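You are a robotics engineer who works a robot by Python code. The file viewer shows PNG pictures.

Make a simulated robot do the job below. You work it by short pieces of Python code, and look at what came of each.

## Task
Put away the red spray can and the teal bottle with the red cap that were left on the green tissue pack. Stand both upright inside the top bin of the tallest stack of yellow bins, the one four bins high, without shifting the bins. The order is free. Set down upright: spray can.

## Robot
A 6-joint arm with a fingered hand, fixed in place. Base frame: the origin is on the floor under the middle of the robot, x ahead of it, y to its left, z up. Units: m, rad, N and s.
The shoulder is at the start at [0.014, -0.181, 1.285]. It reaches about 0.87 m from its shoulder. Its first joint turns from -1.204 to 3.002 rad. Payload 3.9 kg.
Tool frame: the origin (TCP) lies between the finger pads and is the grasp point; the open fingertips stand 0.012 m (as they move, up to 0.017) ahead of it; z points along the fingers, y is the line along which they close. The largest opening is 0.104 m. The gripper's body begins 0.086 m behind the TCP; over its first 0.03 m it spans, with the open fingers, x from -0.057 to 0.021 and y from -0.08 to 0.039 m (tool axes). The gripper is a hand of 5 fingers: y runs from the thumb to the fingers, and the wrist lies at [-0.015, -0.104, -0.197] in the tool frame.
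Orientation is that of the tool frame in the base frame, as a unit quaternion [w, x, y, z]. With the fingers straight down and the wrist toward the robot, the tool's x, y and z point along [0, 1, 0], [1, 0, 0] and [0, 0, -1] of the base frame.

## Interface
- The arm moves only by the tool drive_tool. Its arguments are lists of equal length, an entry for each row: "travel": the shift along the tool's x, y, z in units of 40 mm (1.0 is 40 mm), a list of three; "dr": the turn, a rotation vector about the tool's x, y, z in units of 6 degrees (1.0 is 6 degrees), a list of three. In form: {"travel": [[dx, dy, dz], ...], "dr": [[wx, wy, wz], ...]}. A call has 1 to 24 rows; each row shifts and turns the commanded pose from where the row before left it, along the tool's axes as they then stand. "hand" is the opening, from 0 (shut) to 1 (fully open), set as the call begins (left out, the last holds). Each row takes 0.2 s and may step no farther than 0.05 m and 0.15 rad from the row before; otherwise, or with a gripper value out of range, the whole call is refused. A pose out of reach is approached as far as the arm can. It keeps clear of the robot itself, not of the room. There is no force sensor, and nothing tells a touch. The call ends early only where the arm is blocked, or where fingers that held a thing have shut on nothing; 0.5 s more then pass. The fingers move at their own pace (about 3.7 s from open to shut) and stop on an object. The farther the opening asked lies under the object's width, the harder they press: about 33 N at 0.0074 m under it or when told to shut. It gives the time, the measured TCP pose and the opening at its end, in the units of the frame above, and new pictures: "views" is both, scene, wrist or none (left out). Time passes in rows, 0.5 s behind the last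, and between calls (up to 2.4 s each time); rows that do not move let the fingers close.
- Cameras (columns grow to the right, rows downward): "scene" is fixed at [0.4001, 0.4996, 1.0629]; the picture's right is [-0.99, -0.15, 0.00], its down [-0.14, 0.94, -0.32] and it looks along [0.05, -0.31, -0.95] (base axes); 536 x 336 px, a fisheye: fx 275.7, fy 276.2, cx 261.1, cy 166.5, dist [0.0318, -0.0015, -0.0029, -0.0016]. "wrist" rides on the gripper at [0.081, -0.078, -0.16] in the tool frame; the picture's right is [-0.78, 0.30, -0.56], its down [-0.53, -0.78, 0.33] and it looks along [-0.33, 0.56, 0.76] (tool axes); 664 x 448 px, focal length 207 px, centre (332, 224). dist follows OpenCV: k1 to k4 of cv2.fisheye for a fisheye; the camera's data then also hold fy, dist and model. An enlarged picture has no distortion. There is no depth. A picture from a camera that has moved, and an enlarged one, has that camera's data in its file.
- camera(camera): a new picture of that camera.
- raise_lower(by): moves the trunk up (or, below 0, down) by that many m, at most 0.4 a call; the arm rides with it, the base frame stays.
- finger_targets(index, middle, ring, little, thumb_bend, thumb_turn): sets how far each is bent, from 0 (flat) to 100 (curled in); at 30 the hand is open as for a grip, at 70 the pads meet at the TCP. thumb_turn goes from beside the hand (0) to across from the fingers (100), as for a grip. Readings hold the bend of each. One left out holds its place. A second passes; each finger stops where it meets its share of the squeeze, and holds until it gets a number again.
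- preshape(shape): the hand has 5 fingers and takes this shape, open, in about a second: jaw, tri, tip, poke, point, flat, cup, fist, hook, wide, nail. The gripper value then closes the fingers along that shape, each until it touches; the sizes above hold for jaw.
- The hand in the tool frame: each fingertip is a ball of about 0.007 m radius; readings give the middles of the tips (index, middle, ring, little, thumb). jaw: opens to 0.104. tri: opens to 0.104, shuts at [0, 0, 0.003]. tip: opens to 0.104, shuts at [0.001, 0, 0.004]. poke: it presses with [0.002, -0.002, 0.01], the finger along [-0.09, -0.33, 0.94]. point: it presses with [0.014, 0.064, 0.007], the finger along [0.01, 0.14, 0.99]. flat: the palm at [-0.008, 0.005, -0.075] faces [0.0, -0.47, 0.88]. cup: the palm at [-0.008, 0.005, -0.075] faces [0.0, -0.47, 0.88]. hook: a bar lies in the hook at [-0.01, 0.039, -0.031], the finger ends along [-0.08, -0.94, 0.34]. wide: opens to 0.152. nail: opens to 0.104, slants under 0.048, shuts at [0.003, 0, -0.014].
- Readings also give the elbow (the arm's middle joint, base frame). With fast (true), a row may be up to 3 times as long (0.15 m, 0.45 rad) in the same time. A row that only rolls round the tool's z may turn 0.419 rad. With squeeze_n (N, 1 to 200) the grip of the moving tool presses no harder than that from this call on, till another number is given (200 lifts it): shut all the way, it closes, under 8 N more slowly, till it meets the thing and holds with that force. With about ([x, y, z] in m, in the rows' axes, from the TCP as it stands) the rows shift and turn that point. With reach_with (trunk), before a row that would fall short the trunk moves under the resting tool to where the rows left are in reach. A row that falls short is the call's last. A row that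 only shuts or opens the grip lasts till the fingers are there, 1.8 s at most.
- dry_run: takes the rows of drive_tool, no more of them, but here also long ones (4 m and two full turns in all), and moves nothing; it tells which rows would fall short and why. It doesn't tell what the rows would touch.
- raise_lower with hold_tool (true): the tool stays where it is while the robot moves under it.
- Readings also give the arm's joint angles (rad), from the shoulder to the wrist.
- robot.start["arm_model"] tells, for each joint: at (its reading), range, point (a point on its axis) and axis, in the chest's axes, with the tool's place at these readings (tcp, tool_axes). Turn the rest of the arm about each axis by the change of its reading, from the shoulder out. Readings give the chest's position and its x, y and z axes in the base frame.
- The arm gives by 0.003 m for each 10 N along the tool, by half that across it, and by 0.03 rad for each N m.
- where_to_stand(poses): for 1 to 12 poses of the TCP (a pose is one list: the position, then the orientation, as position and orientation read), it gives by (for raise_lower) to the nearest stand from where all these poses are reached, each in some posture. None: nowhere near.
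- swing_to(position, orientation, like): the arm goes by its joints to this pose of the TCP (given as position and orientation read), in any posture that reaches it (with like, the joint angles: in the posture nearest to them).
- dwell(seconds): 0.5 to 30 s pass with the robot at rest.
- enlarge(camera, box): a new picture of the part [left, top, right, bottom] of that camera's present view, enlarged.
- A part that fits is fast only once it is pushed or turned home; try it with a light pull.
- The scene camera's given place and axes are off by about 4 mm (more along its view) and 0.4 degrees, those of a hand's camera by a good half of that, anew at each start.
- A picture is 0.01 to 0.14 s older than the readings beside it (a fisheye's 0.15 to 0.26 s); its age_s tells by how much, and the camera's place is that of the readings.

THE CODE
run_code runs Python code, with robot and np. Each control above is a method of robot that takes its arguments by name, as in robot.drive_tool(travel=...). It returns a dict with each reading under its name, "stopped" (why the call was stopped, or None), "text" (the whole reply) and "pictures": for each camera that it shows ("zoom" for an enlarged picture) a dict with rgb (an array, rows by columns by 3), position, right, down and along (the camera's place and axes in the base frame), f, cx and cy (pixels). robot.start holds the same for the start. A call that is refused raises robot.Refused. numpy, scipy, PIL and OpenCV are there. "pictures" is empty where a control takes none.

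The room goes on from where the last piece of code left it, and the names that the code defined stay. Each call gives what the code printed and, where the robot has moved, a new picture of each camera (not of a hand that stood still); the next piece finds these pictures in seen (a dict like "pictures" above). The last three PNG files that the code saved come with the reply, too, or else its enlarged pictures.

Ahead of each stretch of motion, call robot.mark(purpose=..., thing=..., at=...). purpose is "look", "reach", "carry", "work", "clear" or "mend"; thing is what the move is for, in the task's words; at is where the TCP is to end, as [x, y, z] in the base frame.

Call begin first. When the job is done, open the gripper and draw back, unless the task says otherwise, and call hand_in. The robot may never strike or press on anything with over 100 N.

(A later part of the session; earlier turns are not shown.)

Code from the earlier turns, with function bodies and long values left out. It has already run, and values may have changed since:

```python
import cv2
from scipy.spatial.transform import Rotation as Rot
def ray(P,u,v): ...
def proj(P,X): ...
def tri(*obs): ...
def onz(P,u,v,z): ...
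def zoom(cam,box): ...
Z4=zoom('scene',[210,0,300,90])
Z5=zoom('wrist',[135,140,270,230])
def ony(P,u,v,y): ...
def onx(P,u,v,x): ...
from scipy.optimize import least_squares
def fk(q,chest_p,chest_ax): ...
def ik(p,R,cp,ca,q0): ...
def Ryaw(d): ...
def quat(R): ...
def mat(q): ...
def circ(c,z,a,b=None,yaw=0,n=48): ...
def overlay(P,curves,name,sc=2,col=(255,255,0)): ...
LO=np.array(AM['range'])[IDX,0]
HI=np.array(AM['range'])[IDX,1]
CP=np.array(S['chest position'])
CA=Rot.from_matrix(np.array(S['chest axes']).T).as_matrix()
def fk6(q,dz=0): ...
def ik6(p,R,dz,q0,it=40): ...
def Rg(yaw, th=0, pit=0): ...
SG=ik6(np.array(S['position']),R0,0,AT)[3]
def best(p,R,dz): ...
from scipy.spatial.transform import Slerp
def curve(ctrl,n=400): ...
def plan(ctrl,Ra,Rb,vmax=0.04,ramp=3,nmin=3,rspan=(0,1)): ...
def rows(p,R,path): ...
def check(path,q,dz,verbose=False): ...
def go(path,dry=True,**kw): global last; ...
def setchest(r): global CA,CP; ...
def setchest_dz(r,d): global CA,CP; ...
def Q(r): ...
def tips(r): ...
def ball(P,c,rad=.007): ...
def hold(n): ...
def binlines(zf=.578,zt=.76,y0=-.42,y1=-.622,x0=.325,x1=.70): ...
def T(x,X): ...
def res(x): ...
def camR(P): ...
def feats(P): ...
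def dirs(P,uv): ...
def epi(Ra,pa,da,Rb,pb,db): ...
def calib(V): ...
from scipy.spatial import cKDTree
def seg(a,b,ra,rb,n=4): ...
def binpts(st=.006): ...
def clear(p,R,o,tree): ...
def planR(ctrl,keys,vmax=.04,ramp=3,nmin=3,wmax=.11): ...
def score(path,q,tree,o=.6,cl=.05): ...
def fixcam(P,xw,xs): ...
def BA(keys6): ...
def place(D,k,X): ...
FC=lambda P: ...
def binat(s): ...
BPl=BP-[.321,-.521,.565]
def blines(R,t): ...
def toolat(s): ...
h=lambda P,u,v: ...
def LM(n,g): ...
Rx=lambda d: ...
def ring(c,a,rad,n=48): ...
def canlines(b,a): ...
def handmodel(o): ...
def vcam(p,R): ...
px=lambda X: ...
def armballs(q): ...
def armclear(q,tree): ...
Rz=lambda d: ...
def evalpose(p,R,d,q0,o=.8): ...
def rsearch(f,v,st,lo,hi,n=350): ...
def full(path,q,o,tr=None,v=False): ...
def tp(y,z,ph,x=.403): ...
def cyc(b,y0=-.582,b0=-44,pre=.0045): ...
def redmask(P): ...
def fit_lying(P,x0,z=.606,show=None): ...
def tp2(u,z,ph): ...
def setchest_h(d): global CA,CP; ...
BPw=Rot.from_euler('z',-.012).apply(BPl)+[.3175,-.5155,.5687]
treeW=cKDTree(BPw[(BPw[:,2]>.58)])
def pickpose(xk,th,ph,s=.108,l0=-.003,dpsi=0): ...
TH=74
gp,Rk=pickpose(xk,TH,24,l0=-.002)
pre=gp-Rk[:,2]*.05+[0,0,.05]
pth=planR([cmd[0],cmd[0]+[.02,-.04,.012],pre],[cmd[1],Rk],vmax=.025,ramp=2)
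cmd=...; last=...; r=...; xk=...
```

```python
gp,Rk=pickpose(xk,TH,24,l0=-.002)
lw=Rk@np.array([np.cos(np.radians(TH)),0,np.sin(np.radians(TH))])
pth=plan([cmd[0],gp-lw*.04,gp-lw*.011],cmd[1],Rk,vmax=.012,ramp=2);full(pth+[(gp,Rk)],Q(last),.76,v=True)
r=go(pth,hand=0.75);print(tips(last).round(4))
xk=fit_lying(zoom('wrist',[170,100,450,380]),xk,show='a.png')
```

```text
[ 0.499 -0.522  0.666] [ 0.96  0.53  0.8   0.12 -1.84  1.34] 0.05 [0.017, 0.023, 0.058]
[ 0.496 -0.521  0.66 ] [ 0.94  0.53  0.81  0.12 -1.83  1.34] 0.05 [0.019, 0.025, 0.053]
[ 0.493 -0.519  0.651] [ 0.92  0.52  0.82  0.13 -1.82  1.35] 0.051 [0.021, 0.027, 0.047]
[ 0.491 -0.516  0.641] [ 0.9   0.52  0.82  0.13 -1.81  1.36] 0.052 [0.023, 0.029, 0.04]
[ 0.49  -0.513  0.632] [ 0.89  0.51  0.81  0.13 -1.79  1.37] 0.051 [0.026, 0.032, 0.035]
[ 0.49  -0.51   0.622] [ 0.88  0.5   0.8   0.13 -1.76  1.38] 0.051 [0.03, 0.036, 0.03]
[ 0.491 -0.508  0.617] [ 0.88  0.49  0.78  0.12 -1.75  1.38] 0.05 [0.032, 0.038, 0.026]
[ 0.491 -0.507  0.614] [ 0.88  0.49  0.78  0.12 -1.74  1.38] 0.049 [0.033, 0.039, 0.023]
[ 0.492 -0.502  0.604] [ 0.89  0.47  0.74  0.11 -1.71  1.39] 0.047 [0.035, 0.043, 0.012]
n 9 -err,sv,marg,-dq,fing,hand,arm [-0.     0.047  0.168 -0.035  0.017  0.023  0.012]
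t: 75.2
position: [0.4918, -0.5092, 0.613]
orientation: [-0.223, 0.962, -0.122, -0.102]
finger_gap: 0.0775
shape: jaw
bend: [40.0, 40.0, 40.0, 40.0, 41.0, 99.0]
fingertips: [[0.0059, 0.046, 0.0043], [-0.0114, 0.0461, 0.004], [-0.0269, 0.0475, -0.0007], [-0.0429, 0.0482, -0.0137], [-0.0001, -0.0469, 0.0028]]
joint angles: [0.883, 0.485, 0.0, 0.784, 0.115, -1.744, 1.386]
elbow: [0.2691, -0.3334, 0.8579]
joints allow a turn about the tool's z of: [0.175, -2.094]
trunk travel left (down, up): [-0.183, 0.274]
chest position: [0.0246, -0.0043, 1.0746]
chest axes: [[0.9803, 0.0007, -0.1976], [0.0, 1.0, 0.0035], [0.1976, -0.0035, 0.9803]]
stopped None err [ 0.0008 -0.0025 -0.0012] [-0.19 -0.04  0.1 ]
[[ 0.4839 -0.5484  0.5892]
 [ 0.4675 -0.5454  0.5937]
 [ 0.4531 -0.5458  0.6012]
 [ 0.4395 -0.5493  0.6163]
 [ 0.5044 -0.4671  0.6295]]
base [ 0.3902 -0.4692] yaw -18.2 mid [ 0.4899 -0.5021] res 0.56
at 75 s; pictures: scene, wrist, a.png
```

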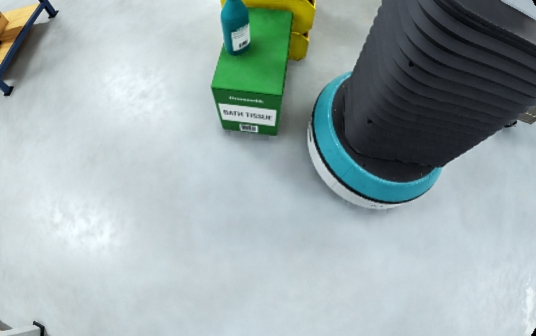

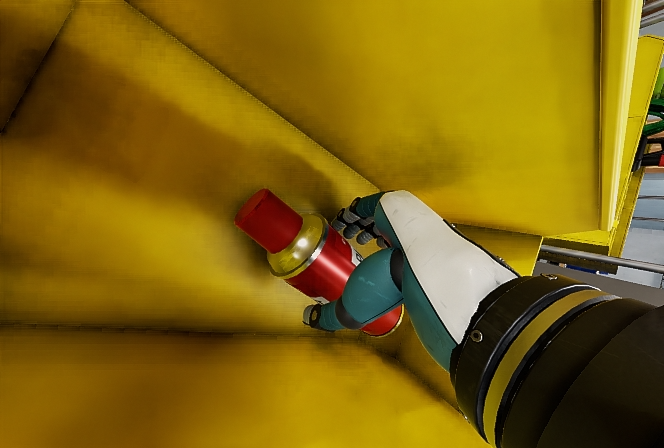

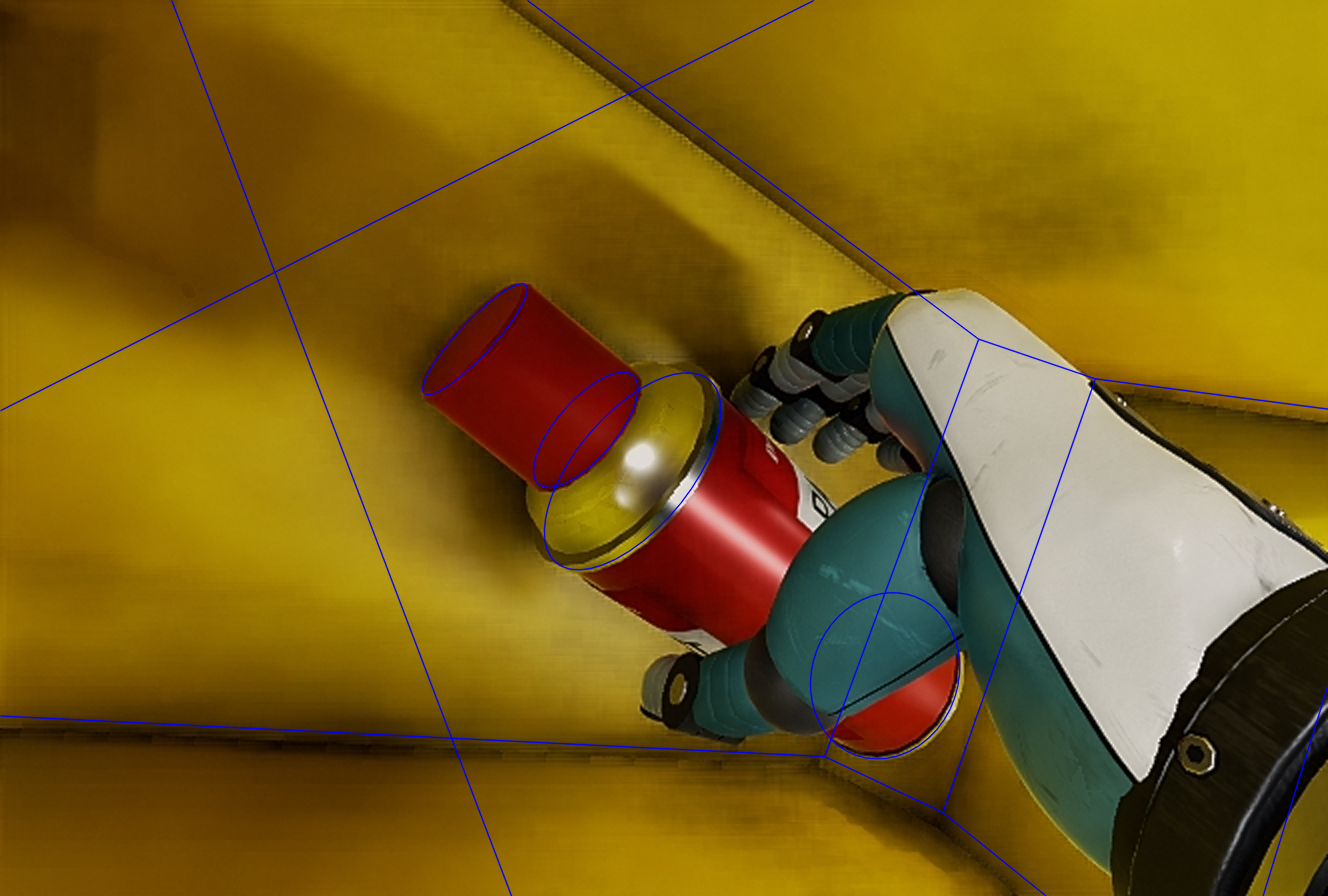

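```python
gp,Rk=pickpose(xk,TH,24,l0=-.002)
dl=gp-np.array(last['position'])+[0,.001,0];print(dl)
r=go(plan([cmd[0],cmd[0]+dl],cmd[1],Rk,vmax=.003,ramp=1),hand=0.69);print(tips(last).round(4))
xk=fit_lying(zoom('wrist',[170,100,450,380]),xk)
if not r['stopped']:
    r=go(hold(6),dry=False,hand=0.0,squeeze_n=200);print(tips(last).round(4))
    ZG=zoom('wrist',[210,160,430,350]);xk2=fit_lying(ZG,xk,show='a.png')
```

```text
[ 0.00124891  0.00795434 -0.00882709]
t: 76.8
position: [0.4928, -0.5008, 0.6053]
orientation: [-0.223, 0.961, -0.126, -0.101]
finger_gap: 0.0716
shape: jaw
bend: [43.0, 42.0, 42.0, 43.0, 43.0, 99.0]
fingertips: [[0.0068, 0.0424, 0.0032], [-0.0114, 0.0433, 0.0039], [-0.0278, 0.0441, 0.0005], [-0.0421, 0.0455, -0.0122], [0.0001, -0.0442, 0.0031]]
joint angles: [0.878, 0.466, 0.0, 0.775, 0.106, -1.733, 1.407]
elbow: [0.2714, -0.3304, 0.86]
joints allow a turn about the tool's z of: [0.175, -2.094]
trunk travel left (down, up): [-0.183, 0.274]
chest position: [0.0245, -0.0042, 1.0746]
chest axes: [[0.9803, 0.0007, -0.1975], [0.0, 1.0, 0.0034], [0.1975, -0.0033, 0.9803]]
stopped None err [ 0.0006 -0.002  -0.0001] [-0.23 -0.03 -0.11]
[[ 0.4866 -0.5375  0.5837]
 [ 0.469  -0.5344  0.5873]
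 [ 0.4537 -0.5334  0.594 ]
 [ 0.4415 -0.5376  0.6082]
 [ 0.5052 -0.461   0.6204]]
base [ 0.3902 -0.4695] yaw -18.0 mid [ 0.4901 -0.502 ] res 0.77
t: 78.8
position: [0.493, -0.5006, 0.6053]
orientation: [-0.224, 0.961, -0.124, -0.102]
finger_gap: 0.0482
shape: jaw
bend: [48.0, 48.0, 48.0, 53.0, 55.0, 100.0]
fingertips: [[0.0053, 0.0354, 0.0034], [-0.0104, 0.0353, 0.0037], [-0.0281, 0.036, -0.0001], [-0.042, 0.0317, -0.0125], [0.0001, -0.0358, 0.0031]]
joint angles: [0.878, 0.468, 0.0, 0.777, 0.108, -1.733, 1.403]
elbow: [0.2714, -0.3304, 0.86]
joints allow a turn about the tool's z of: [0.175, -2.094]
trunk travel left (down, up): [-0.183, 0.274]
chest position: [0.0245, -0.0041, 1.0746]
chest axes: [[0.9803, 0.0007, -0.1975], [0.0, 1.0, 0.0033], [0.1975, -0.0032, 0.9803]]
stopped None err [ 0.0008 -0.0018 -0.0001] [-0.08  0.01  0.12]
[[ 0.4875 -0.5308  0.5866]
 [ 0.4726 -0.5276  0.5904]
 [ 0.4561 -0.5265  0.5979]
 [ 0.4459 -0.5257  0.614 ]
 [ 0.5028 -0.4681  0.6171]]
base [ 0.3922 -0.4638] yaw -18.8 mid [ 0.4916 -0.4976] res 1.14
at 79 s; pictures: scene, wrist, a.png
```

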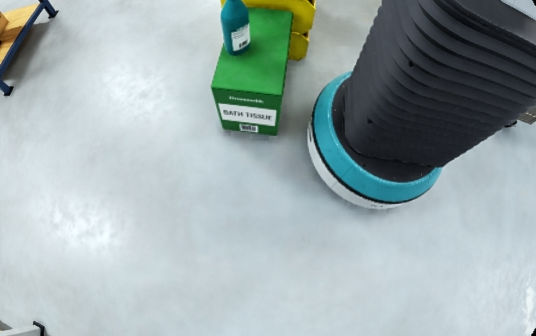

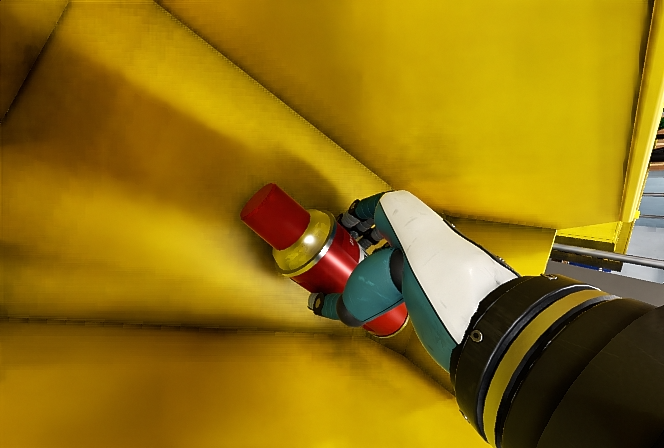

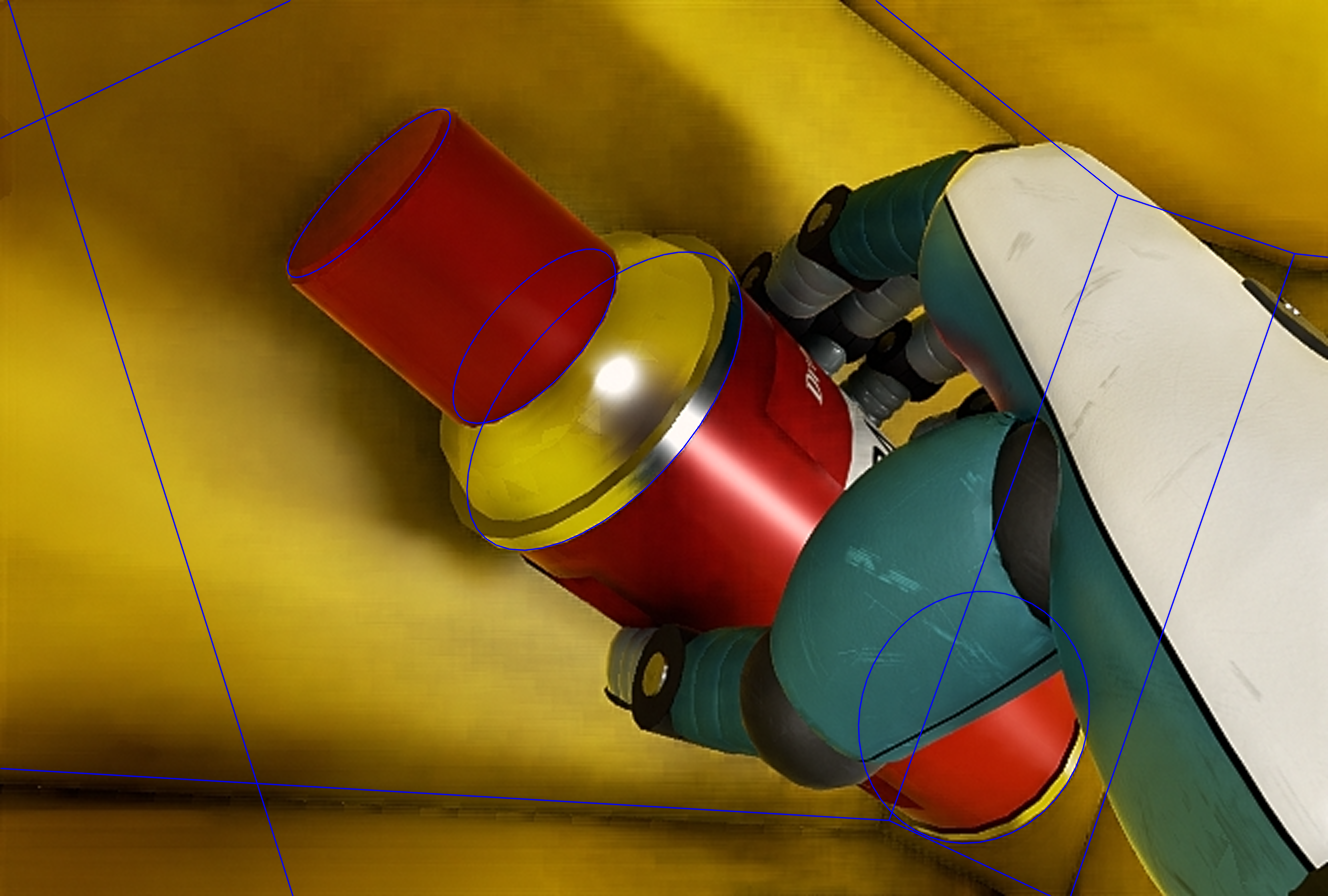

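```python
setchest(last);Gk=last
pt=np.array(last['position']);Rt=mat(last['orientation'])
a_t=Rt.T@np.array([np.cos(xk2[2]),np.sin(xk2[2]),0]);b_t=Rt.T@(np.r_[xk2[:2],.606]-pt);print(a_t,b_t)
def canpts(b_t,a_t): return np.vstack([ring(b_t+a_t*s,a_t,r_,13) for s,r_ in((0,.032),(.075,.032),(.148,.032),(.2,.018))])
CPt=canpts(b_t,a_t)
def pscore(path,q,v=False):
    m=1;mv=1;mc=1;dq=0;me=1
    for i,(p,R) in enumerate(path):
        q2,n,sv,sg=ik6(p,R,0,q,20)
        if n>1e-3 or sg!=SG:return (-.1-n,)
        c=clear(p,R,.6,treeW)+[armclear(q2,treeW)];X=p+CPt@R.T;cc_=treeW.query(X)[0].min();fl=X[:,2].min()-.574
        dq=max(dq,np.abs(q2-q).max());q=q2;mv=min(mv,sv,.25*min((q-LO).min(),(HI-q).min()));m=min(m,*c,cc_);mc=min(mc,fl)
        if v:print(p.round(3),q.round(2),round(sv,3),c,round(cc_,3),round(fl,3))
    return (min(m,.027)-2*max(0,.028-mv)-max(0,.012-mc)-.0002*len(path)-.01*dq,m,mv,mc,dq)
p1_=cmd[0]+[-.003,-.012,.022];R1_=cmd[1]
q1_=ik6(p1_,R1_,0,Q(last))[0]
def mk(v,w=.2):return planR([p1_,v[:3],v[3:6],[v[6],v[7],.70]],[R1_,Rg(*v[8:11]*300),Rg(*v[11:14]*300),Rg(v[14]*300,74)],vmax=.03,wmax=w,ramp=1)
v0=np.r_[.52,-.515,.69,.58,-.50,.72,.62,-.492,np.array([-85,10,-18,-50,50,-5,-45])/300]
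vv,b=rsearch(lambda v:pscore(mk(v),q1_),v0,.005,v0-.08,np.minimum(v0+.08,np.r_[[9]*6,.635,[9]*8]),n=400)
print(vv[:8].round(3),(vv[8:]*300).round(),b);pscore(mk(vv),q1_,True)
```

```text
[ 0.95996053  0.01072239 -0.27993001] [-0.10290616 -0.00357388  0.03033005]
[ 0.525 -0.51   0.672  0.592 -0.488  0.725  0.628 -0.483] [-89.  15. -24. -40.  45.  -7. -47.] (np.float64(0.020582457806888006), 0.027, np.float64(0.028642404691463265), np.float64(0.018356432152278), np.float64(0.4217542193111994))
[ 0.495 -0.511  0.634] [ 0.8   0.53  0.97  0.2  -1.79  1.41] 0.062 [0.032, 0.036, 0.029] 0.029 0.022
[ 0.508 -0.51   0.65 ] [ 0.66  0.59  1.22  0.33 -1.73  1.47] 0.076 [0.034, 0.039, 0.04] 0.033 0.02
[ 0.522 -0.508  0.665] [ 0.55  0.66  1.39  0.44 -1.6   1.5 ] 0.082 [0.036, 0.042, 0.055] 0.039 0.02
[ 0.536 -0.505  0.679] [ 0.46  0.73  1.49  0.54 -1.44  1.5 ] 0.084 [0.034, 0.041, 0.067] 0.046 0.022
[ 0.55  -0.502  0.692] [ 0.39  0.79  1.54  0.64 -1.26  1.44] 0.084 [0.033, 0.038, 0.075] 0.049 0.025
[ 0.564 -0.497  0.702] [ 0.35  0.84  1.55  0.74 -1.08  1.32] 0.083 [0.032, 0.035, 0.079] 0.04 0.029
[ 0.579 -0.493  0.71 ] [ 0.33  0.86  1.52  0.87 -0.88  1.18] 0.077 [0.034, 0.034, 0.076] 0.034 0.03
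[ 0.595 -0.489  0.712] [ 0.32  0.85  1.46  1.03 -0.68  1.02] 0.061 [0.034, 0.035, 0.059] 0.03 0.028
[ 0.61  -0.486  0.709] [ 0.33  0.82  1.38  1.26 -0.5   0.8 ] 0.044 [0.031, 0.038, 0.03] 0.029 0.024
[ 0.623 -0.484  0.703] [ 0.38  0.79  1.25  1.68 -0.39  0.41] 0.03 [0.028, 0.034, 0.028] 0.03 0.02
[ 0.628 -0.483  0.7  ] [ 0.41  0.78  1.16  1.94 -0.39  0.16] 0.029 [0.027, 0.036, 0.034] 0.029 0.018
at 79 s; pictures: none, as the robot has not moved
```

```python
vv[7]=-.485;vv[14]=-45/300
PU=planR([p1_,vv[:3],vv[3:6],[vv[6],vv[7],.70]],[R1_,Rg(*vv[8:11]*300),Rg(*vv[11:14]*300),Rg(vv[14]*300,74)],vmax=.01,wmax=.06,ramp=2);print(len(PU),pscore(PU,q1_))
def fit_hand(P,r,x0,show=None):
    # can pose in the tool frame: x = (along, y, depth, tilt about y, tilt toward y)
    P=FC(P);pt=np.array(r['position']);Rt=mat(r['orientation']);m=cv2.morphologyEx(redmask(P).astype(np.uint8),cv2.MORPH_OPEN,np.ones((3,3)));pts=np.argwhere(m)[:,::-1]+.5
    def ba(x):
        a=np.array([np.sin(x[3]),x[4],-np.cos(x[3])]);a/=np.linalg.norm(a);l=np.array([np.cos(x[3]),0,np.sin(x[3])]);return -x[0]*a+[0,x[1],0]+x[2]*l,a
    def model(x):
        b,a=ba(x);return proj(P,pt+np.vstack([ring(b+a*s,a,r_) for s,r_ in((.005,.0302),(.144,.0305),(.163,.0185),(.198,.0172))])@Rt.T)
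    an=np.radians(np.r_[np.linspace(140,310,25),np.linspace(30,110,12)]);Dn=np.c_[np.cos(an),np.sin(an)];sup=(pts@Dn.T).max(0)
    s=least_squares(lambda x:np.r_[(model(x)@Dn.T).max(0)-sup,x[1]/.0003,(x[4]-.01)/.01],x0,loss='cauchy',f_scale=1.5,x_scale=[.01,.01,.01,.1,.1]);x=s.x;b,a=ba(x)
    if show:overlay(P,canlines(pt+Rt@b,Rt@a),show,col=(0,255,255))
    print('grip height %.4f y %.4f depth %.4f theta %.1f side %.1f'%(x[0],x[1],x[2],np.degrees(x[3]),np.degrees(x[4])),'res',np.median(np.abs(s.fun)).round(2),'world base',(pt+Rt@b).round(4),'axis',(Rt@a).round(3));return x,b,a
xh,_,_=fit_hand(ZG,Gk,[.107,0,0,np.radians(74),0])
robot.mark(purpose='carry',thing='red spray can',at=[.628,-.485,.682])
r=go(plan([cmd[0],cmd[0]+[0,-.002,.012],p1_],cmd[1],cmd[1],vmax=.006,ramp=2)+PU[:6])
ZG2=zoom('wrist',[210,160,430,350]);xh,_,_=fit_hand(ZG2,last,xh,'a.png')
```

```text
33 (np.float64(0.009623191289671883), 0.018, np.float64(0.03370746428411109), np.float64(0.018356432152278), np.float64(0.1776808710328115))
grip height 0.1080 y -0.0001 depth 0.0030 theta 76.4 side 1.7 res 0.74 world base [ 0.3911 -0.4648  0.608 ] axis [ 0.946 -0.32  -0.05 ]
t: 81.8
position: [0.5113, -0.509, 0.6513]
orientation: [-0.221, 0.973, -0.056, 0.024]
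finger_gap: 0.0479
shape: jaw
bend: [48.0, 47.0, 48.0, 53.0, 55.0, 100.0]
fingertips: [[0.0061, 0.0355, 0.0037], [-0.0106, 0.0367, 0.0039], [-0.0281, 0.036, -0.0001], [-0.042, 0.0317, -0.0125], [-0.0013, -0.0347, 0.0035]]
joint angles: [0.653, 0.595, 0.0, 1.25, 0.335, -1.716, 1.475]
elbow: [0.2093, -0.3655, 0.8341]
joints allow a turn about the tool's z of: [0.698, -2.094]
trunk travel left (down, up): [-0.183, 0.274]
chest position: [0.0244, -0.0026, 1.0743]
chest axes: [[0.9803, 0.0009, -0.1974], [0.0, 1.0, 0.0041], [0.1974, -0.004, 0.9803]]
stopped None err [ 0.0012  0.0005 -0.0008] [ 0.01 -0.08 -0.02]
grip height 0.1074 y 0.0004 depth -0.0016 theta 71.1 side 0.1 res 0.5 world base [ 0.4123 -0.4828  0.6189] axis [ 0.916 -0.253  0.312]
at 82 s; pictures: scene, wrist, a.png
```

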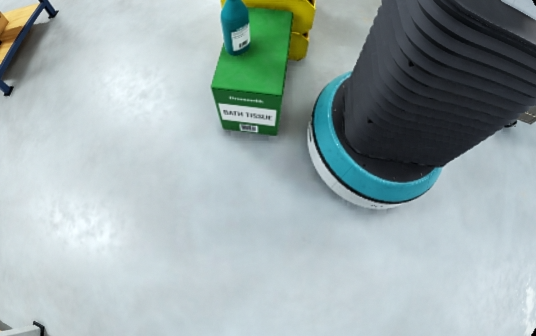

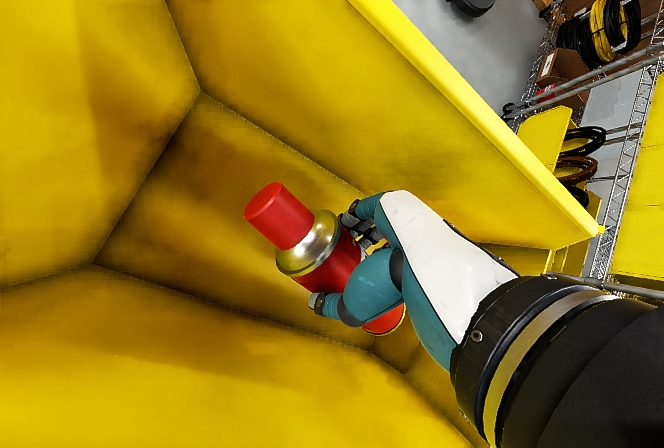

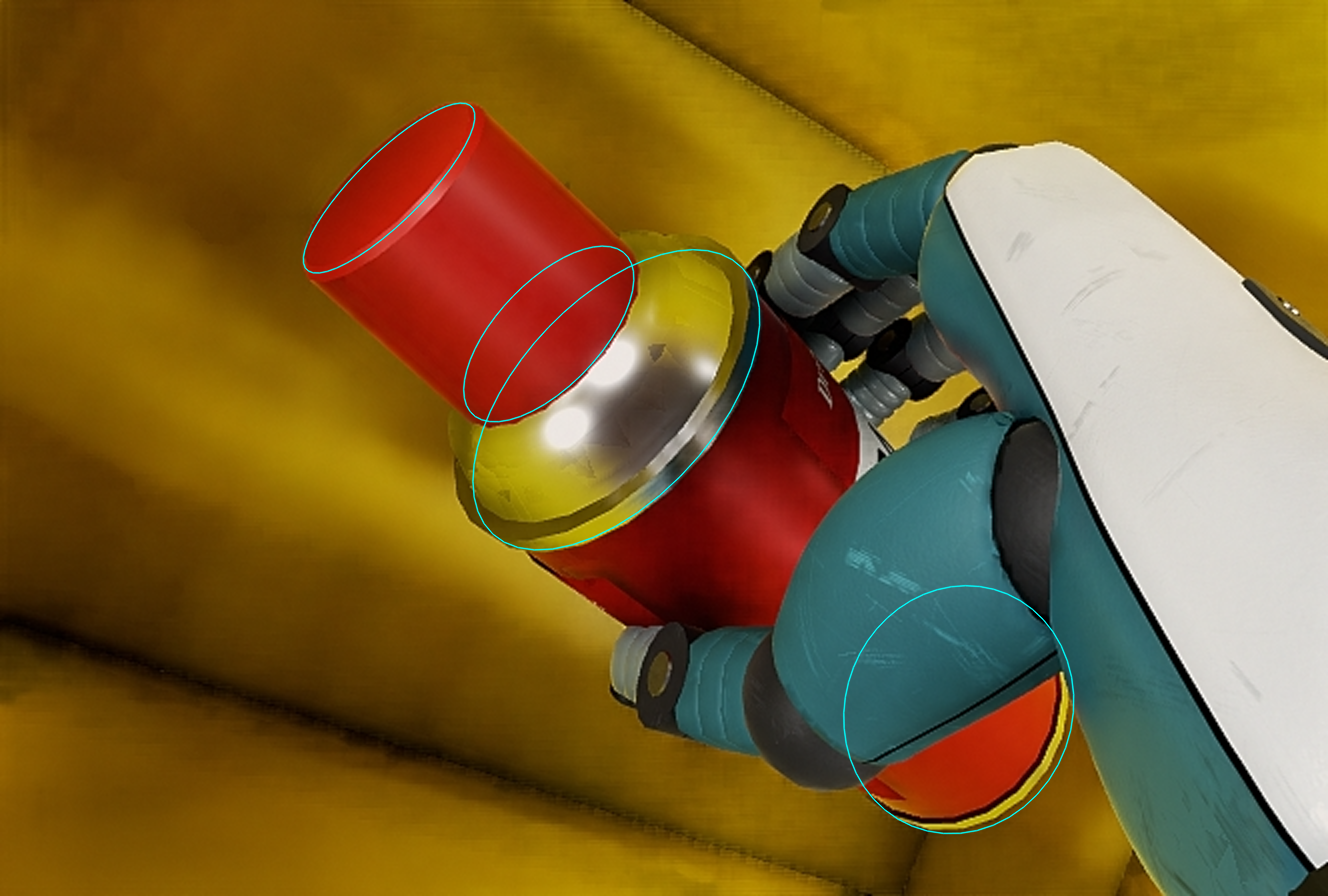

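```python
r=go(PU[6:20]+[((PU[19][0]+PU[20][0])/2,Slerp([0,1],Rot.from_matrix([PU[19][1],PU[20][1]]))(.5).as_matrix())])
ZG3=zoom('wrist',[210,160,430,350]);xh,b_t,a_t=fit_hand(ZG3,last,xh,'a.png')
```

```text
t: 85.3
position: [0.5758, -0.4951, 0.7074]
orientation: [-0.217, 0.896, 0.259, 0.288]
finger_gap: 0.0479
shape: jaw
bend: [48.0, 47.0, 48.0, 53.0, 55.0, 100.0]
fingertips: [[0.0051, 0.036, 0.0038], [-0.0106, 0.0367, 0.0039], [-0.0281, 0.036, -0.0001], [-0.042, 0.0317, -0.0125], [-0.0013, -0.0347, 0.0035]]
joint angles: [0.335, 0.852, 0.0, 1.538, 0.822, -0.939, 1.22]
elbow: [0.1199, -0.4288, 0.8563]
joints allow a turn about the tool's z of: [1.571, -1.396]
trunk travel left (down, up): [-0.183, 0.274]
chest position: [0.0242, -0.0028, 1.0742]
chest axes: [[0.9803, 0.0008, -0.1973], [0.0, 1.0, 0.0043], [0.1973, -0.0042, 0.9803]]
stopped None err [ 0.0004 -0.0012 -0.0012] [-0.18 -0.07 -0.03]
grip height 0.1101 y -0.0001 depth 0.0017 theta 72.2 side 0.9 res 0.49 world base [ 0.5159 -0.5101  0.6162] axis [0.552 0.146 0.821]
at 85 s; pictures: scene, wrist, a.png
```

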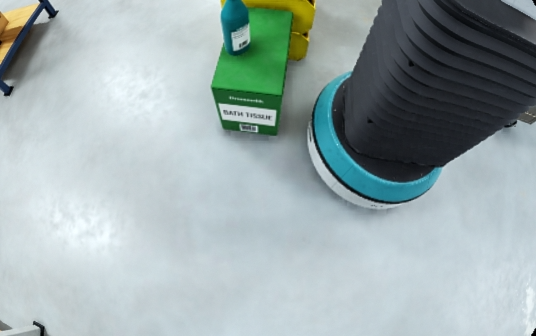

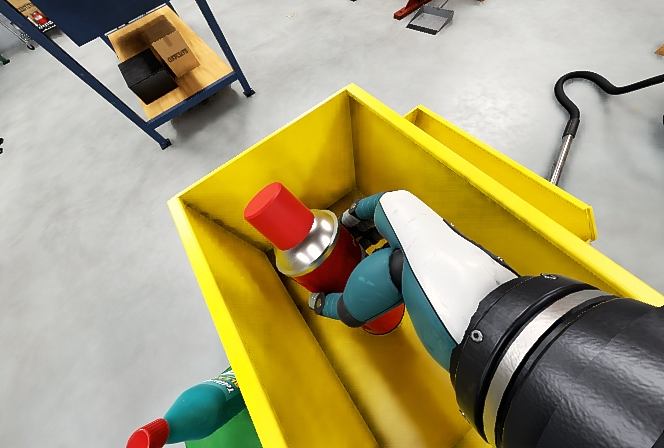

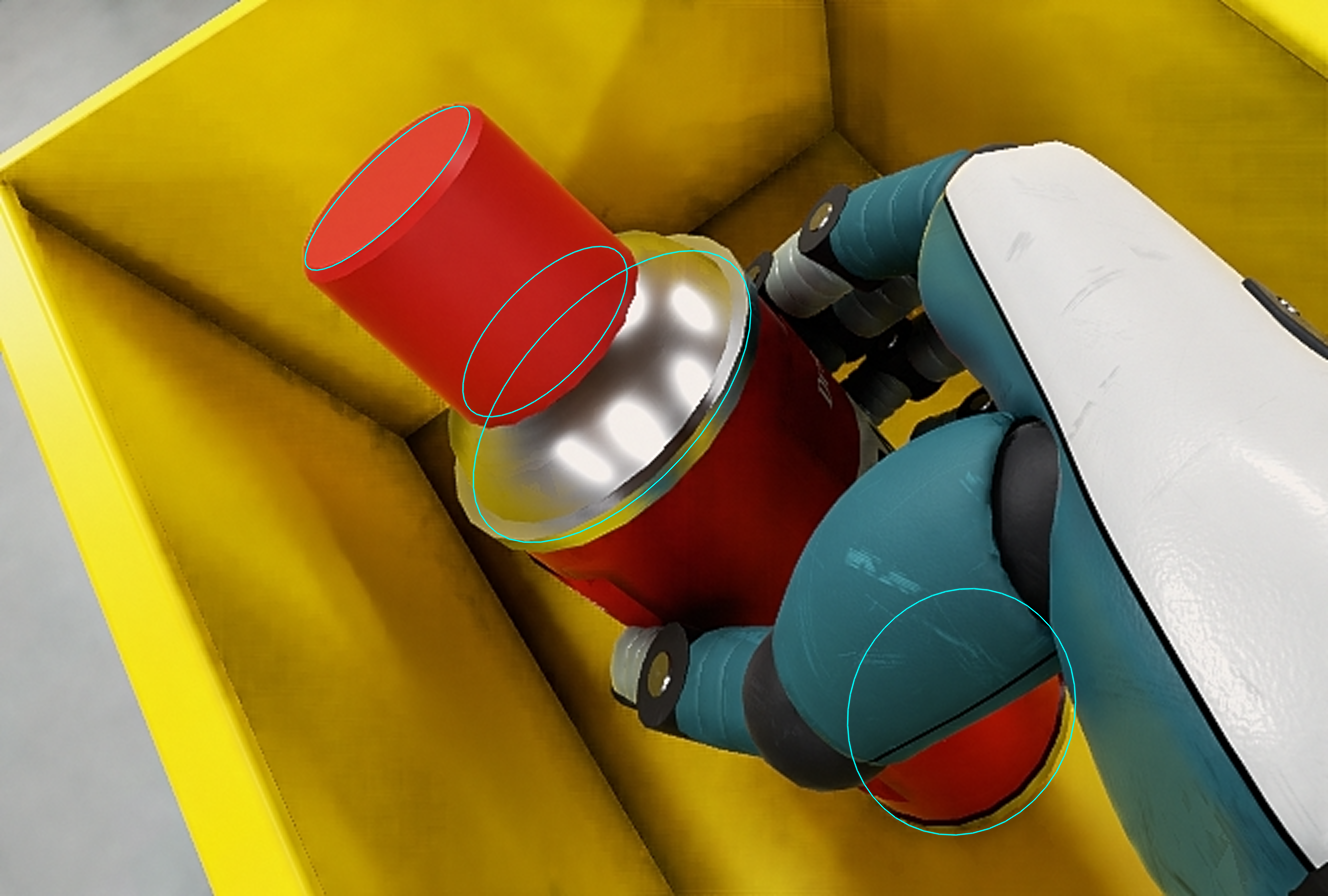

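```python
th_=np.radians(70.6);a_t=np.array([np.sin(th_),.008,-np.cos(th_)]);a_t/=np.linalg.norm(a_t);b_t=-.1075*a_t-.001*np.array([np.cos(th_),0,np.sin(th_)])+[0,-.001,0];CPt=canpts(b_t,a_t)
def upright(R,a_t):
    a=R@a_t;c=np.cross(a,[0,0,1]);return Rot.from_rotvec(c/np.linalg.norm(c)*np.arccos(a[2])).as_matrix()@R
for yw in(-46,-42,-38):
    Rf=upright(Rg(yw,70.6),a_t)
    pth=planR([cmd[0],[.615,-.487,.712],[.626,-.486,.691]],[cmd[1],Rg(yw+2,57,-4),Rf],vmax=.01,wmax=.06,ramp=2);print(yw,len(pth),pscore(pth,Q(last)))
Rf=upright(Rg(-42,70.6),a_t)
pth=planR([cmd[0],[.615,-.487,.712],[.626,-.486,.691]],[cmd[1],Rg(-40,57,-4),Rf],vmax=.01,wmax=.06,ramp=2)
sc=pscore(pth+[(pth[-1][0]-[0,0,.011],Rf)],Q(last),True)
if len(sc)>1 and sc[1]>.015:
    r=go(pth)
    ZG4=zoom('wrist',[210,160,430,350]);xh,_,_=fit_hand(ZG4,last,xh,'a.png')
```

```text
-46 13 (np.float64(0.016086313688201168), 0.023, np.float64(0.03070449922633163), np.float64(0.009492000255987065), np.float64(0.18056865677858958))
-42 13 (np.float64(0.004202614598434044), 0.011, np.float64(0.03858893541249864), np.float64(0.009492000255987065), np.float64(0.16893856575530203))
-38 13 (np.float64(-0.006688880501234993), 0.0, np.float64(0.04038845145635713), np.float64(0.009492000255987065), np.float64(0.15808807572220585))
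[ 0.577 -0.494  0.709] [ 0.33  0.86  1.52  0.85 -0.92  1.2 ] 0.078 [0.034, 0.034, 0.077] 0.038 0.028
[ 0.581 -0.493  0.709] [ 0.33  0.86  1.51  0.88 -0.88  1.17] 0.076 [0.034, 0.034, 0.076] 0.037 0.027
[ 0.586 -0.492  0.709] [ 0.33  0.85  1.48  0.93 -0.82  1.11] 0.072 [0.035, 0.033, 0.074] 0.036 0.026
[ 0.592 -0.491  0.709] [ 0.34  0.85  1.46  1.   -0.76  1.04] 0.067 [0.035, 0.033, 0.066] 0.035 0.025
[ 0.597 -0.49   0.708] [ 0.35  0.84  1.43  1.07 -0.71  0.96] 0.062 [0.035, 0.033, 0.054] 0.034 0.024
[ 0.603 -0.489  0.707] [ 0.36  0.84  1.39  1.15 -0.66  0.87] 0.057 [0.035, 0.033, 0.043] 0.034 0.022
[ 0.608 -0.489  0.706] [ 0.37  0.83  1.35  1.25 -0.61  0.77] 0.052 [0.034, 0.033, 0.031] 0.034 0.02
[ 0.612 -0.488  0.704] [ 0.39  0.82  1.31  1.36 -0.57  0.65] 0.047 [0.034, 0.033, 0.021] 0.034 0.019
[ 0.616 -0.487  0.702] [ 0.41  0.81  1.25  1.5  -0.55  0.51] 0.043 [0.033, 0.024, 0.014] 0.034 0.017
[ 0.62  -0.487  0.699] [ 0.43  0.8   1.19  1.65 -0.53  0.36] 0.04 [0.033, 0.018, 0.011] 0.034 0.014
[ 0.624 -0.486  0.695] [ 0.46  0.79  1.12  1.82 -0.53  0.19] 0.039 [0.032, 0.017, 0.013] 0.035 0.012
[ 0.625 -0.486  0.692] [ 0.48  0.79  1.06  1.93 -0.54  0.08] 0.039 [0.032, 0.017, 0.015] 0.035 0.01
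[ 0.626 -0.486  0.691] [ 0.49  0.78  1.04  1.97 -0.54  0.03] 0.039 [0.031, 0.017, 0.016] 0.035 0.009
[ 0.626 -0.486  0.68 ] [ 0.52  0.76  0.98  2.01 -0.57 -0.04] 0.038 [0.031, 0.017, 0.017] 0.035 -0.002
at 85 s; pictures: none, as the robot has not moved
```

```python
def mk(v,w=.12):return planR([cmd[0],[v[0],v[1],v[2]],[v[3],v[4],.691]],[cmd[1],Rg(*v[5:8]*300),upright(Rg(v[8]*300,70.6),a_t)],vmax=w/6,wmax=w,ramp=2)
v0=np.r_[.615,-.487,.714,.628,-.485,np.array([-45,57,-4,-48])/300]
vv,b=rsearch(lambda v:pscore(mk(v),Q(last)),v0,.003,v0-.04,np.minimum(v0+.04,[9,9,9,.632,9,9,9,9,9]),n=150)
print(vv[:5].round(3),(vv[5:]*300).round(1));pth=mk(vv,.06);Rf=pth[-1][1]
sc=pscore(pth+[(pth[-1][0]-[0,0,.011],Rf)],Q(last),True)
if len(sc)>1 and sc[1]>.02:
    r=go(pth)
    ZG4=zoom('wrist',[210,160,430,350]);xh,_,_=fit_hand(ZG4,last,xh,'a.png')
```

```text
[ 0.61  -0.481  0.714  0.631 -0.483] [-44.   59.   -5.5 -47.4]
[ 0.577 -0.493  0.709] [ 0.33  0.86  1.53  0.85 -0.91  1.2 ] 0.078 [0.034, 0.034, 0.077] 0.038 0.028
[ 0.58  -0.492  0.709] [ 0.32  0.86  1.52  0.87 -0.87  1.19] 0.076 [0.035, 0.035, 0.075] 0.037 0.028
[ 0.585 -0.49   0.71 ] [ 0.32  0.86  1.5   0.91 -0.81  1.16] 0.072 [0.034, 0.036, 0.07] 0.035 0.027
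[ 0.591 -0.489  0.71 ] [ 0.32  0.85  1.49  0.95 -0.74  1.12] 0.067 [0.033, 0.037, 0.066] 0.034 0.026
[ 0.596 -0.487  0.709] [ 0.32  0.84  1.46  1.   -0.68  1.07] 0.062 [0.031, 0.038, 0.06] 0.033 0.024
[ 0.601 -0.486  0.709] [ 0.32  0.83  1.44  1.05 -0.62  1.01] 0.057 [0.03, 0.039, 0.051] 0.032 0.023
[ 0.606 -0.485  0.707] [ 0.33  0.82  1.41  1.11 -0.57  0.94] 0.051 [0.029, 0.04, 0.042] 0.031 0.022
[ 0.611 -0.484  0.705] [ 0.34  0.8   1.38  1.19 -0.52  0.86] 0.046 [0.028, 0.041, 0.034] 0.031 0.02
[ 0.617 -0.483  0.703] [ 0.35  0.79  1.34  1.29 -0.47  0.75] 0.04 [0.028, 0.041, 0.029] 0.03 0.018
[ 0.622 -0.483  0.7  ] [ 0.37  0.78  1.3   1.42 -0.43  0.62] 0.035 [0.027, 0.038, 0.028] 0.031 0.016
[ 0.627 -0.483  0.695] [ 0.39  0.76  1.24  1.58 -0.39  0.46] 0.031 [0.027, 0.038, 0.031] 0.031 0.013
[ 0.63  -0.483  0.692] [ 0.41  0.76  1.2   1.7  -0.38  0.33] 0.029 [0.027, 0.039, 0.034] 0.032 0.01
[ 0.631 -0.483  0.691] [ 0.42  0.75  1.18  1.76 -0.38  0.28] 0.028 [0.027, 0.039, 0.035] 0.032 0.009
[ 0.631 -0.483  0.68 ] [ 0.44  0.74  1.12  1.83 -0.4   0.18] 0.028 [0.027, 0.039, 0.036] 0.032 -0.002
t: 88.2
position: [0.6323, -0.4823, 0.6889]
orientation: [-0.205, 0.76, 0.302, 0.538]
finger_gap: 0.0479
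shape: jaw
bend: [48.0, 48.0, 48.0, 53.0, 55.0, 100.0]
fingertips: [[0.0051, 0.036, 0.0038], [-0.0123, 0.036, 0.0032], [-0.0273, 0.0362, -0.0005], [-0.042, 0.0317, -0.0125], [0.0004, -0.0342, 0.0029]]
joint angles: [0.419, 0.745, 0.0, 1.187, 1.721, -0.377, 0.295]
elbow: [0.1454, -0.4044, 0.8365]
joints allow a turn about the tool's z of: [0.0, 0.0]
trunk travel left (down, up): [-0.183, 0.274]
chest position: [0.0245, -0.0028, 1.0742]
chest axes: [[0.9803, 0.0008, -0.1975], [0.0, 1.0, 0.0043], [0.1975, -0.0042, 0.9803]]
stopped None err [ 0.0014  0.0009 -0.0021] [-0.44  0.02  0.19]
grip height 0.0753 y -0.0088 depth -0.0098 theta 83.7 side 0.1 res 0.98 world base [ 0.6071 -0.4947  0.6178] axis [0.161 0.166 0.973]
at 88 s; pictures: scene, wrist, a.png
```

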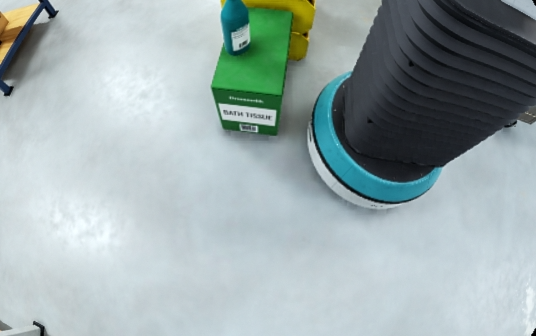

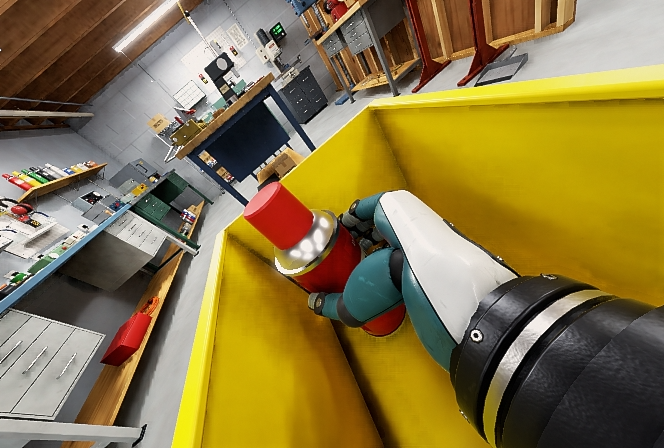

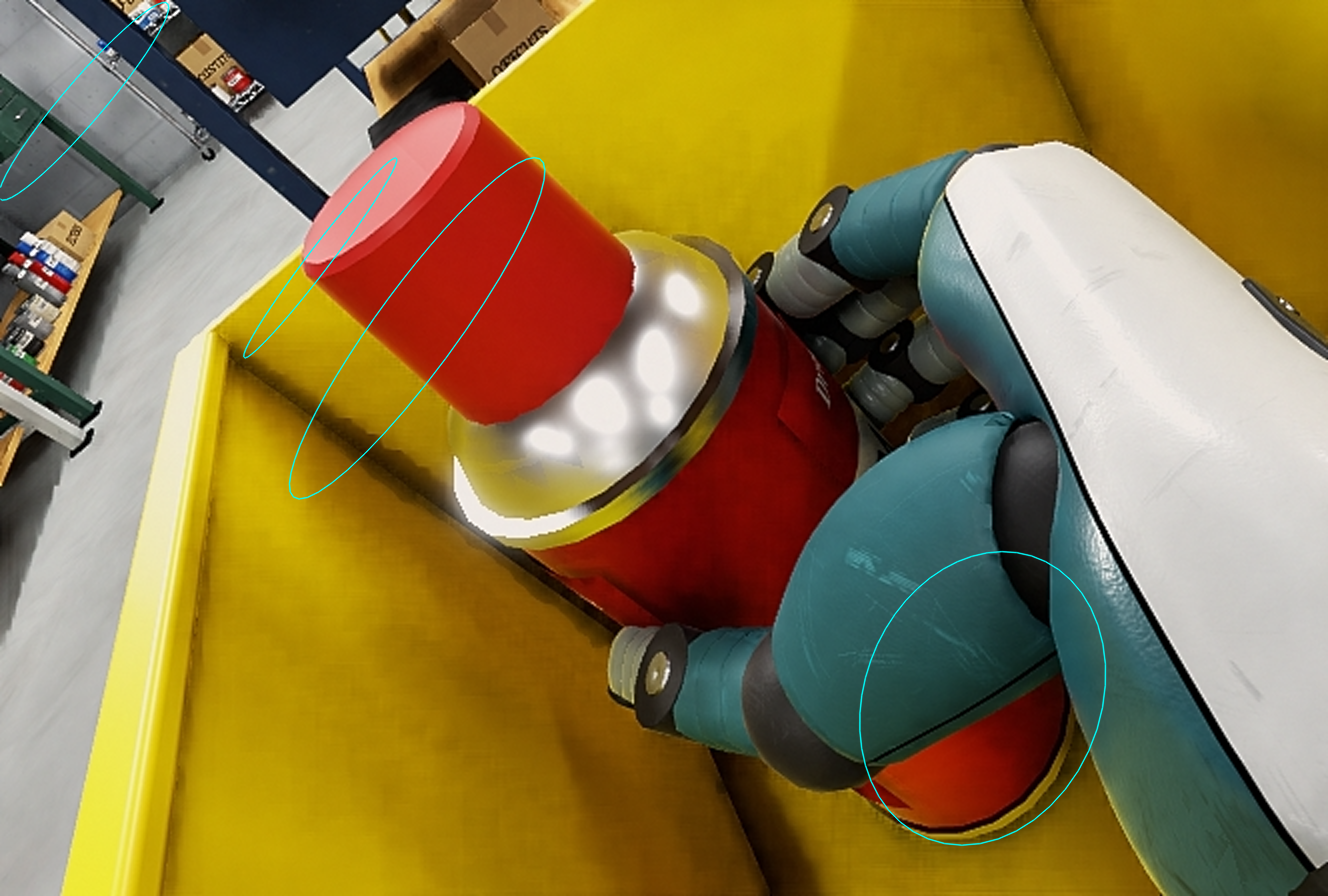

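```python
def redmask(P):
    im=P['rgb'].astype(float);m=(im[...,0]>45)&(((im[...,1]<.38*im[...,0])&(im[...,2]<.45*im[...,0]))|((im[...,1]<.62*im[...,0])&(np.abs(im[...,1]-im[...,2])<14)&(im[...,0]>180)))
    roi=np.zeros(m.shape,np.uint8);cv2.fillPoly(roi,[np.array([[135,130],[230,35],[560,320],[530,440],[430,440]])],1);return m&(roi>0)
xh,_,_=fit_hand(ZG4,last,[.1075,0,-.001,np.radians(71),.008])
r=go([(cmd[0]-[0,0,dz],cmd[1]) for dz in(.001,.003,.005,.0065,.0078,.0088)])
ZG5=zoom('wrist',[210,160,430,350]);xh,_,_=fit_hand(ZG5,last,xh,'a.png')
```

```text
grip height 0.1098 y 0.0001 depth -0.0030 theta 71.3 side 0.8 res 0.68 world base [ 0.6287 -0.4857  0.5792] axis [0.013 0.011 1.   ]
t: 89.9
position: [0.6316, -0.4853, 0.6823]
orientation: [-0.205, 0.758, 0.301, 0.54]
finger_gap: 0.0479
shape: jaw
bend: [48.0, 48.0, 48.0, 53.0, 55.0, 100.0]
fingertips: [[0.0051, 0.036, 0.0038], [-0.0102, 0.0361, 0.0037], [-0.0273, 0.0362, -0.0005], [-0.042, 0.0317, -0.0125], [0.0004, -0.0342, 0.0029]]
joint angles: [0.436, 0.738, 0.0, 1.141, 1.791, -0.391, 0.209]
elbow: [0.152, -0.4024, 0.8379]
joints allow a turn about the tool's z of: [0.0, 0.0]
trunk travel left (down, up): [-0.183, 0.274]
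chest position: [0.0227, -0.004, 1.0741]
chest axes: [[0.9805, 0.0006, -0.1964], [0.0001, 1.0, 0.0038], [0.1964, -0.0037, 0.9805]]
stopped None err [ 0.0007 -0.0021  0.0001] [-0.26 -0.25  0.12]
grip height 0.1103 y -0.0026 depth -0.0013 theta 70.8 side 0.8 res 0.36 world base [ 0.6288 -0.4846  0.572 ] axis [0.001 0.003 1.   ]
at 90 s; pictures: scene, wrist, a.png
```

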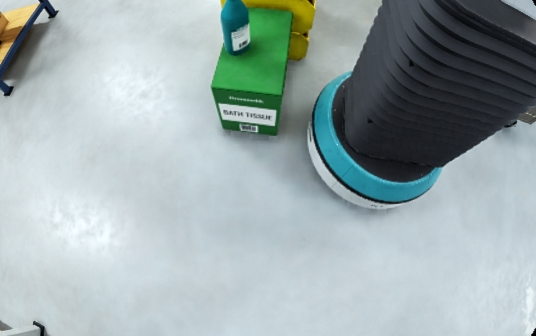

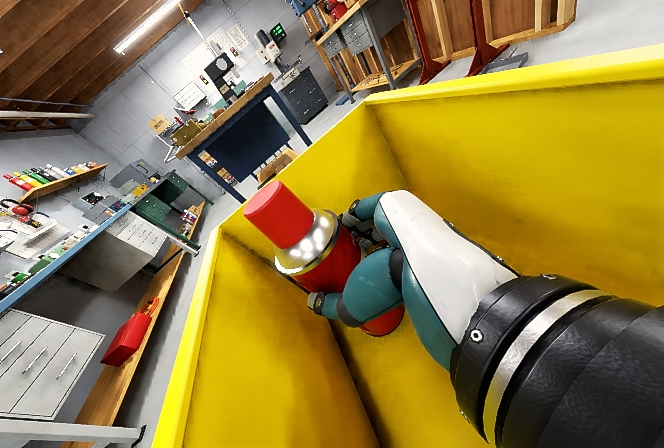

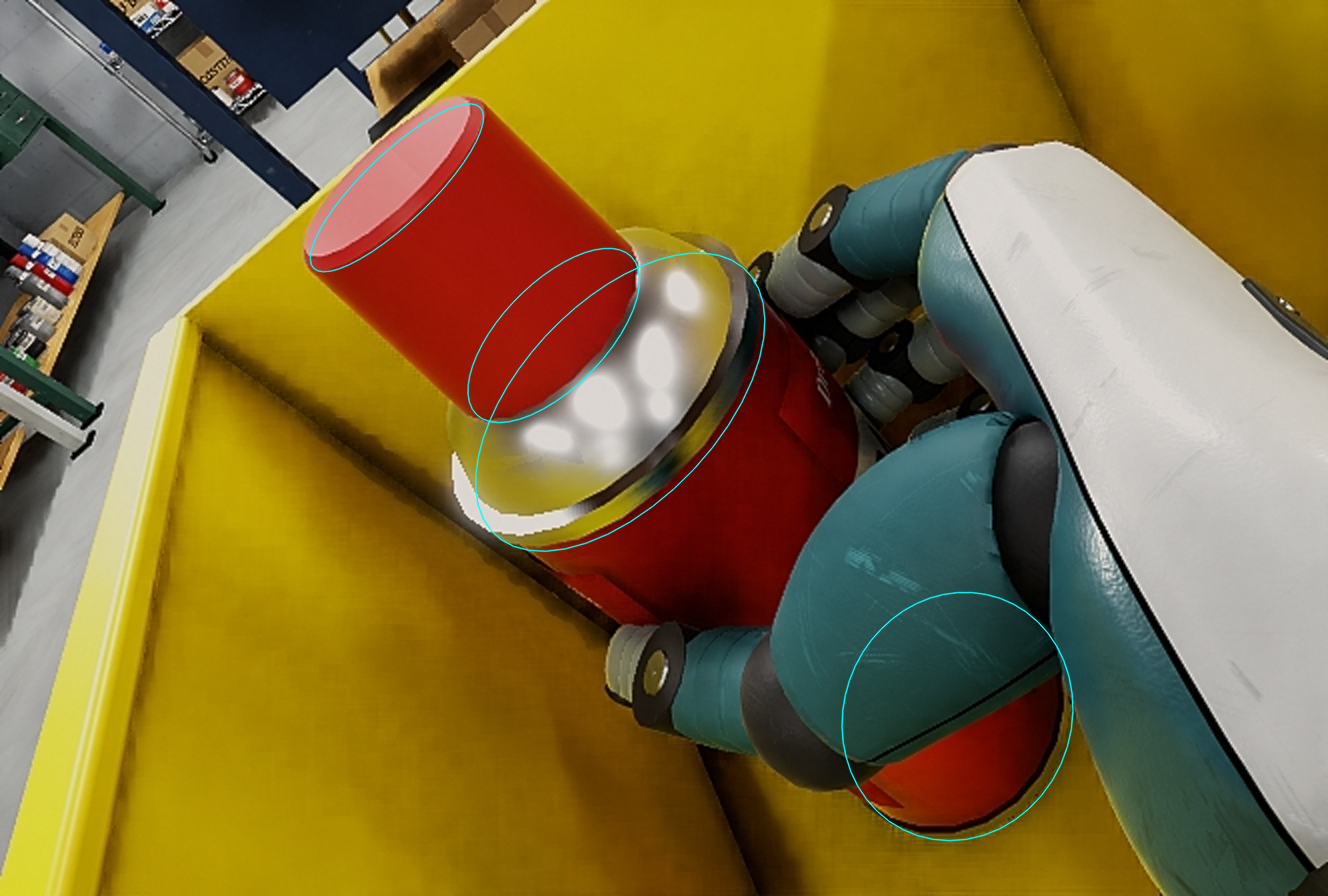

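```python
robot.mark(purpose='clear',thing='red spray can',at=[.57,-.49,.84])
r=go(hold(4),dry=False,hand=0.85)
ZG6=zoom('wrist',[150,60,480,380]);overlay(FC(ZG6),canlines([.630,-.486,.574],[0,0,1])+[l for l in [np.array([[.6945,-.418,.7583],[.692,-.622,.7583],[.692,-.622,.574],[.6945,-.418,.574],[.6945,-.418,.7583],[.56,-.4165,.7583]]),np.array([[.692,-.622,.7583],[.5,-.6197,.7583]])]],'a.png',col=(0,0,255))
# bottle shape from the first views
bc=(.5815,-.1638)
def bl_(yaw,a=.0485,b=.032,n=2.3):
    t=np.linspace(0,2*np.pi,60);x=np.sign(np.cos(t))*np.abs(np.cos(t))**(2/n)*a;y=np.sign(np.sin(t))*np.abs(np.sin(t))**(2/n)*b
    return [np.c_[x,y,0*x]@Rz(yaw).T+[*bc,z] for z in(.326,.40,.475)]+[circ(bc,.582,.0165),circ(bc,.556,.0175)]
overlay(FC(Z4),bl_(38),'b.png',sc=1.5);overlay(FC(Z5),bl_(38),'c.png',sc=1.5)
```

```text
t: 91.7
position: [0.6313, -0.4841, 0.6813]
orientation: [-0.206, 0.758, 0.303, 0.539]
finger_gap: 0.0905
shape: jaw
bend: [35.0, 36.0, 36.0, 36.0, 36.0, 98.0]
fingertips: [[0.0062, 0.0524, 0.0044], [-0.0114, 0.0523, 0.0039], [-0.0283, 0.0521, 0.0005], [-0.0426, 0.0509, -0.0157], [0.0001, -0.0534, 0.0028]]
joint angles: [0.435, 0.738, 0.0, 1.141, 1.789, -0.391, 0.211]
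elbow: [0.1467, -0.4041, 0.8373]
joints allow a turn about the tool's z of: [0.0, 0.0]
trunk travel left (down, up): [-0.183, 0.274]
chest position: [0.0236, -0.0046, 1.0744]
chest axes: [[0.9804, 0.0008, -0.197], [0.0, 1.0, 0.0039], [0.197, -0.0038, 0.9804]]
stopped None err [ 0.0004 -0.0009 -0.0009] [-0.33 -0.18  0.38]
at 92 s; pictures: scene, wrist, a.png, b.png, c.png
```

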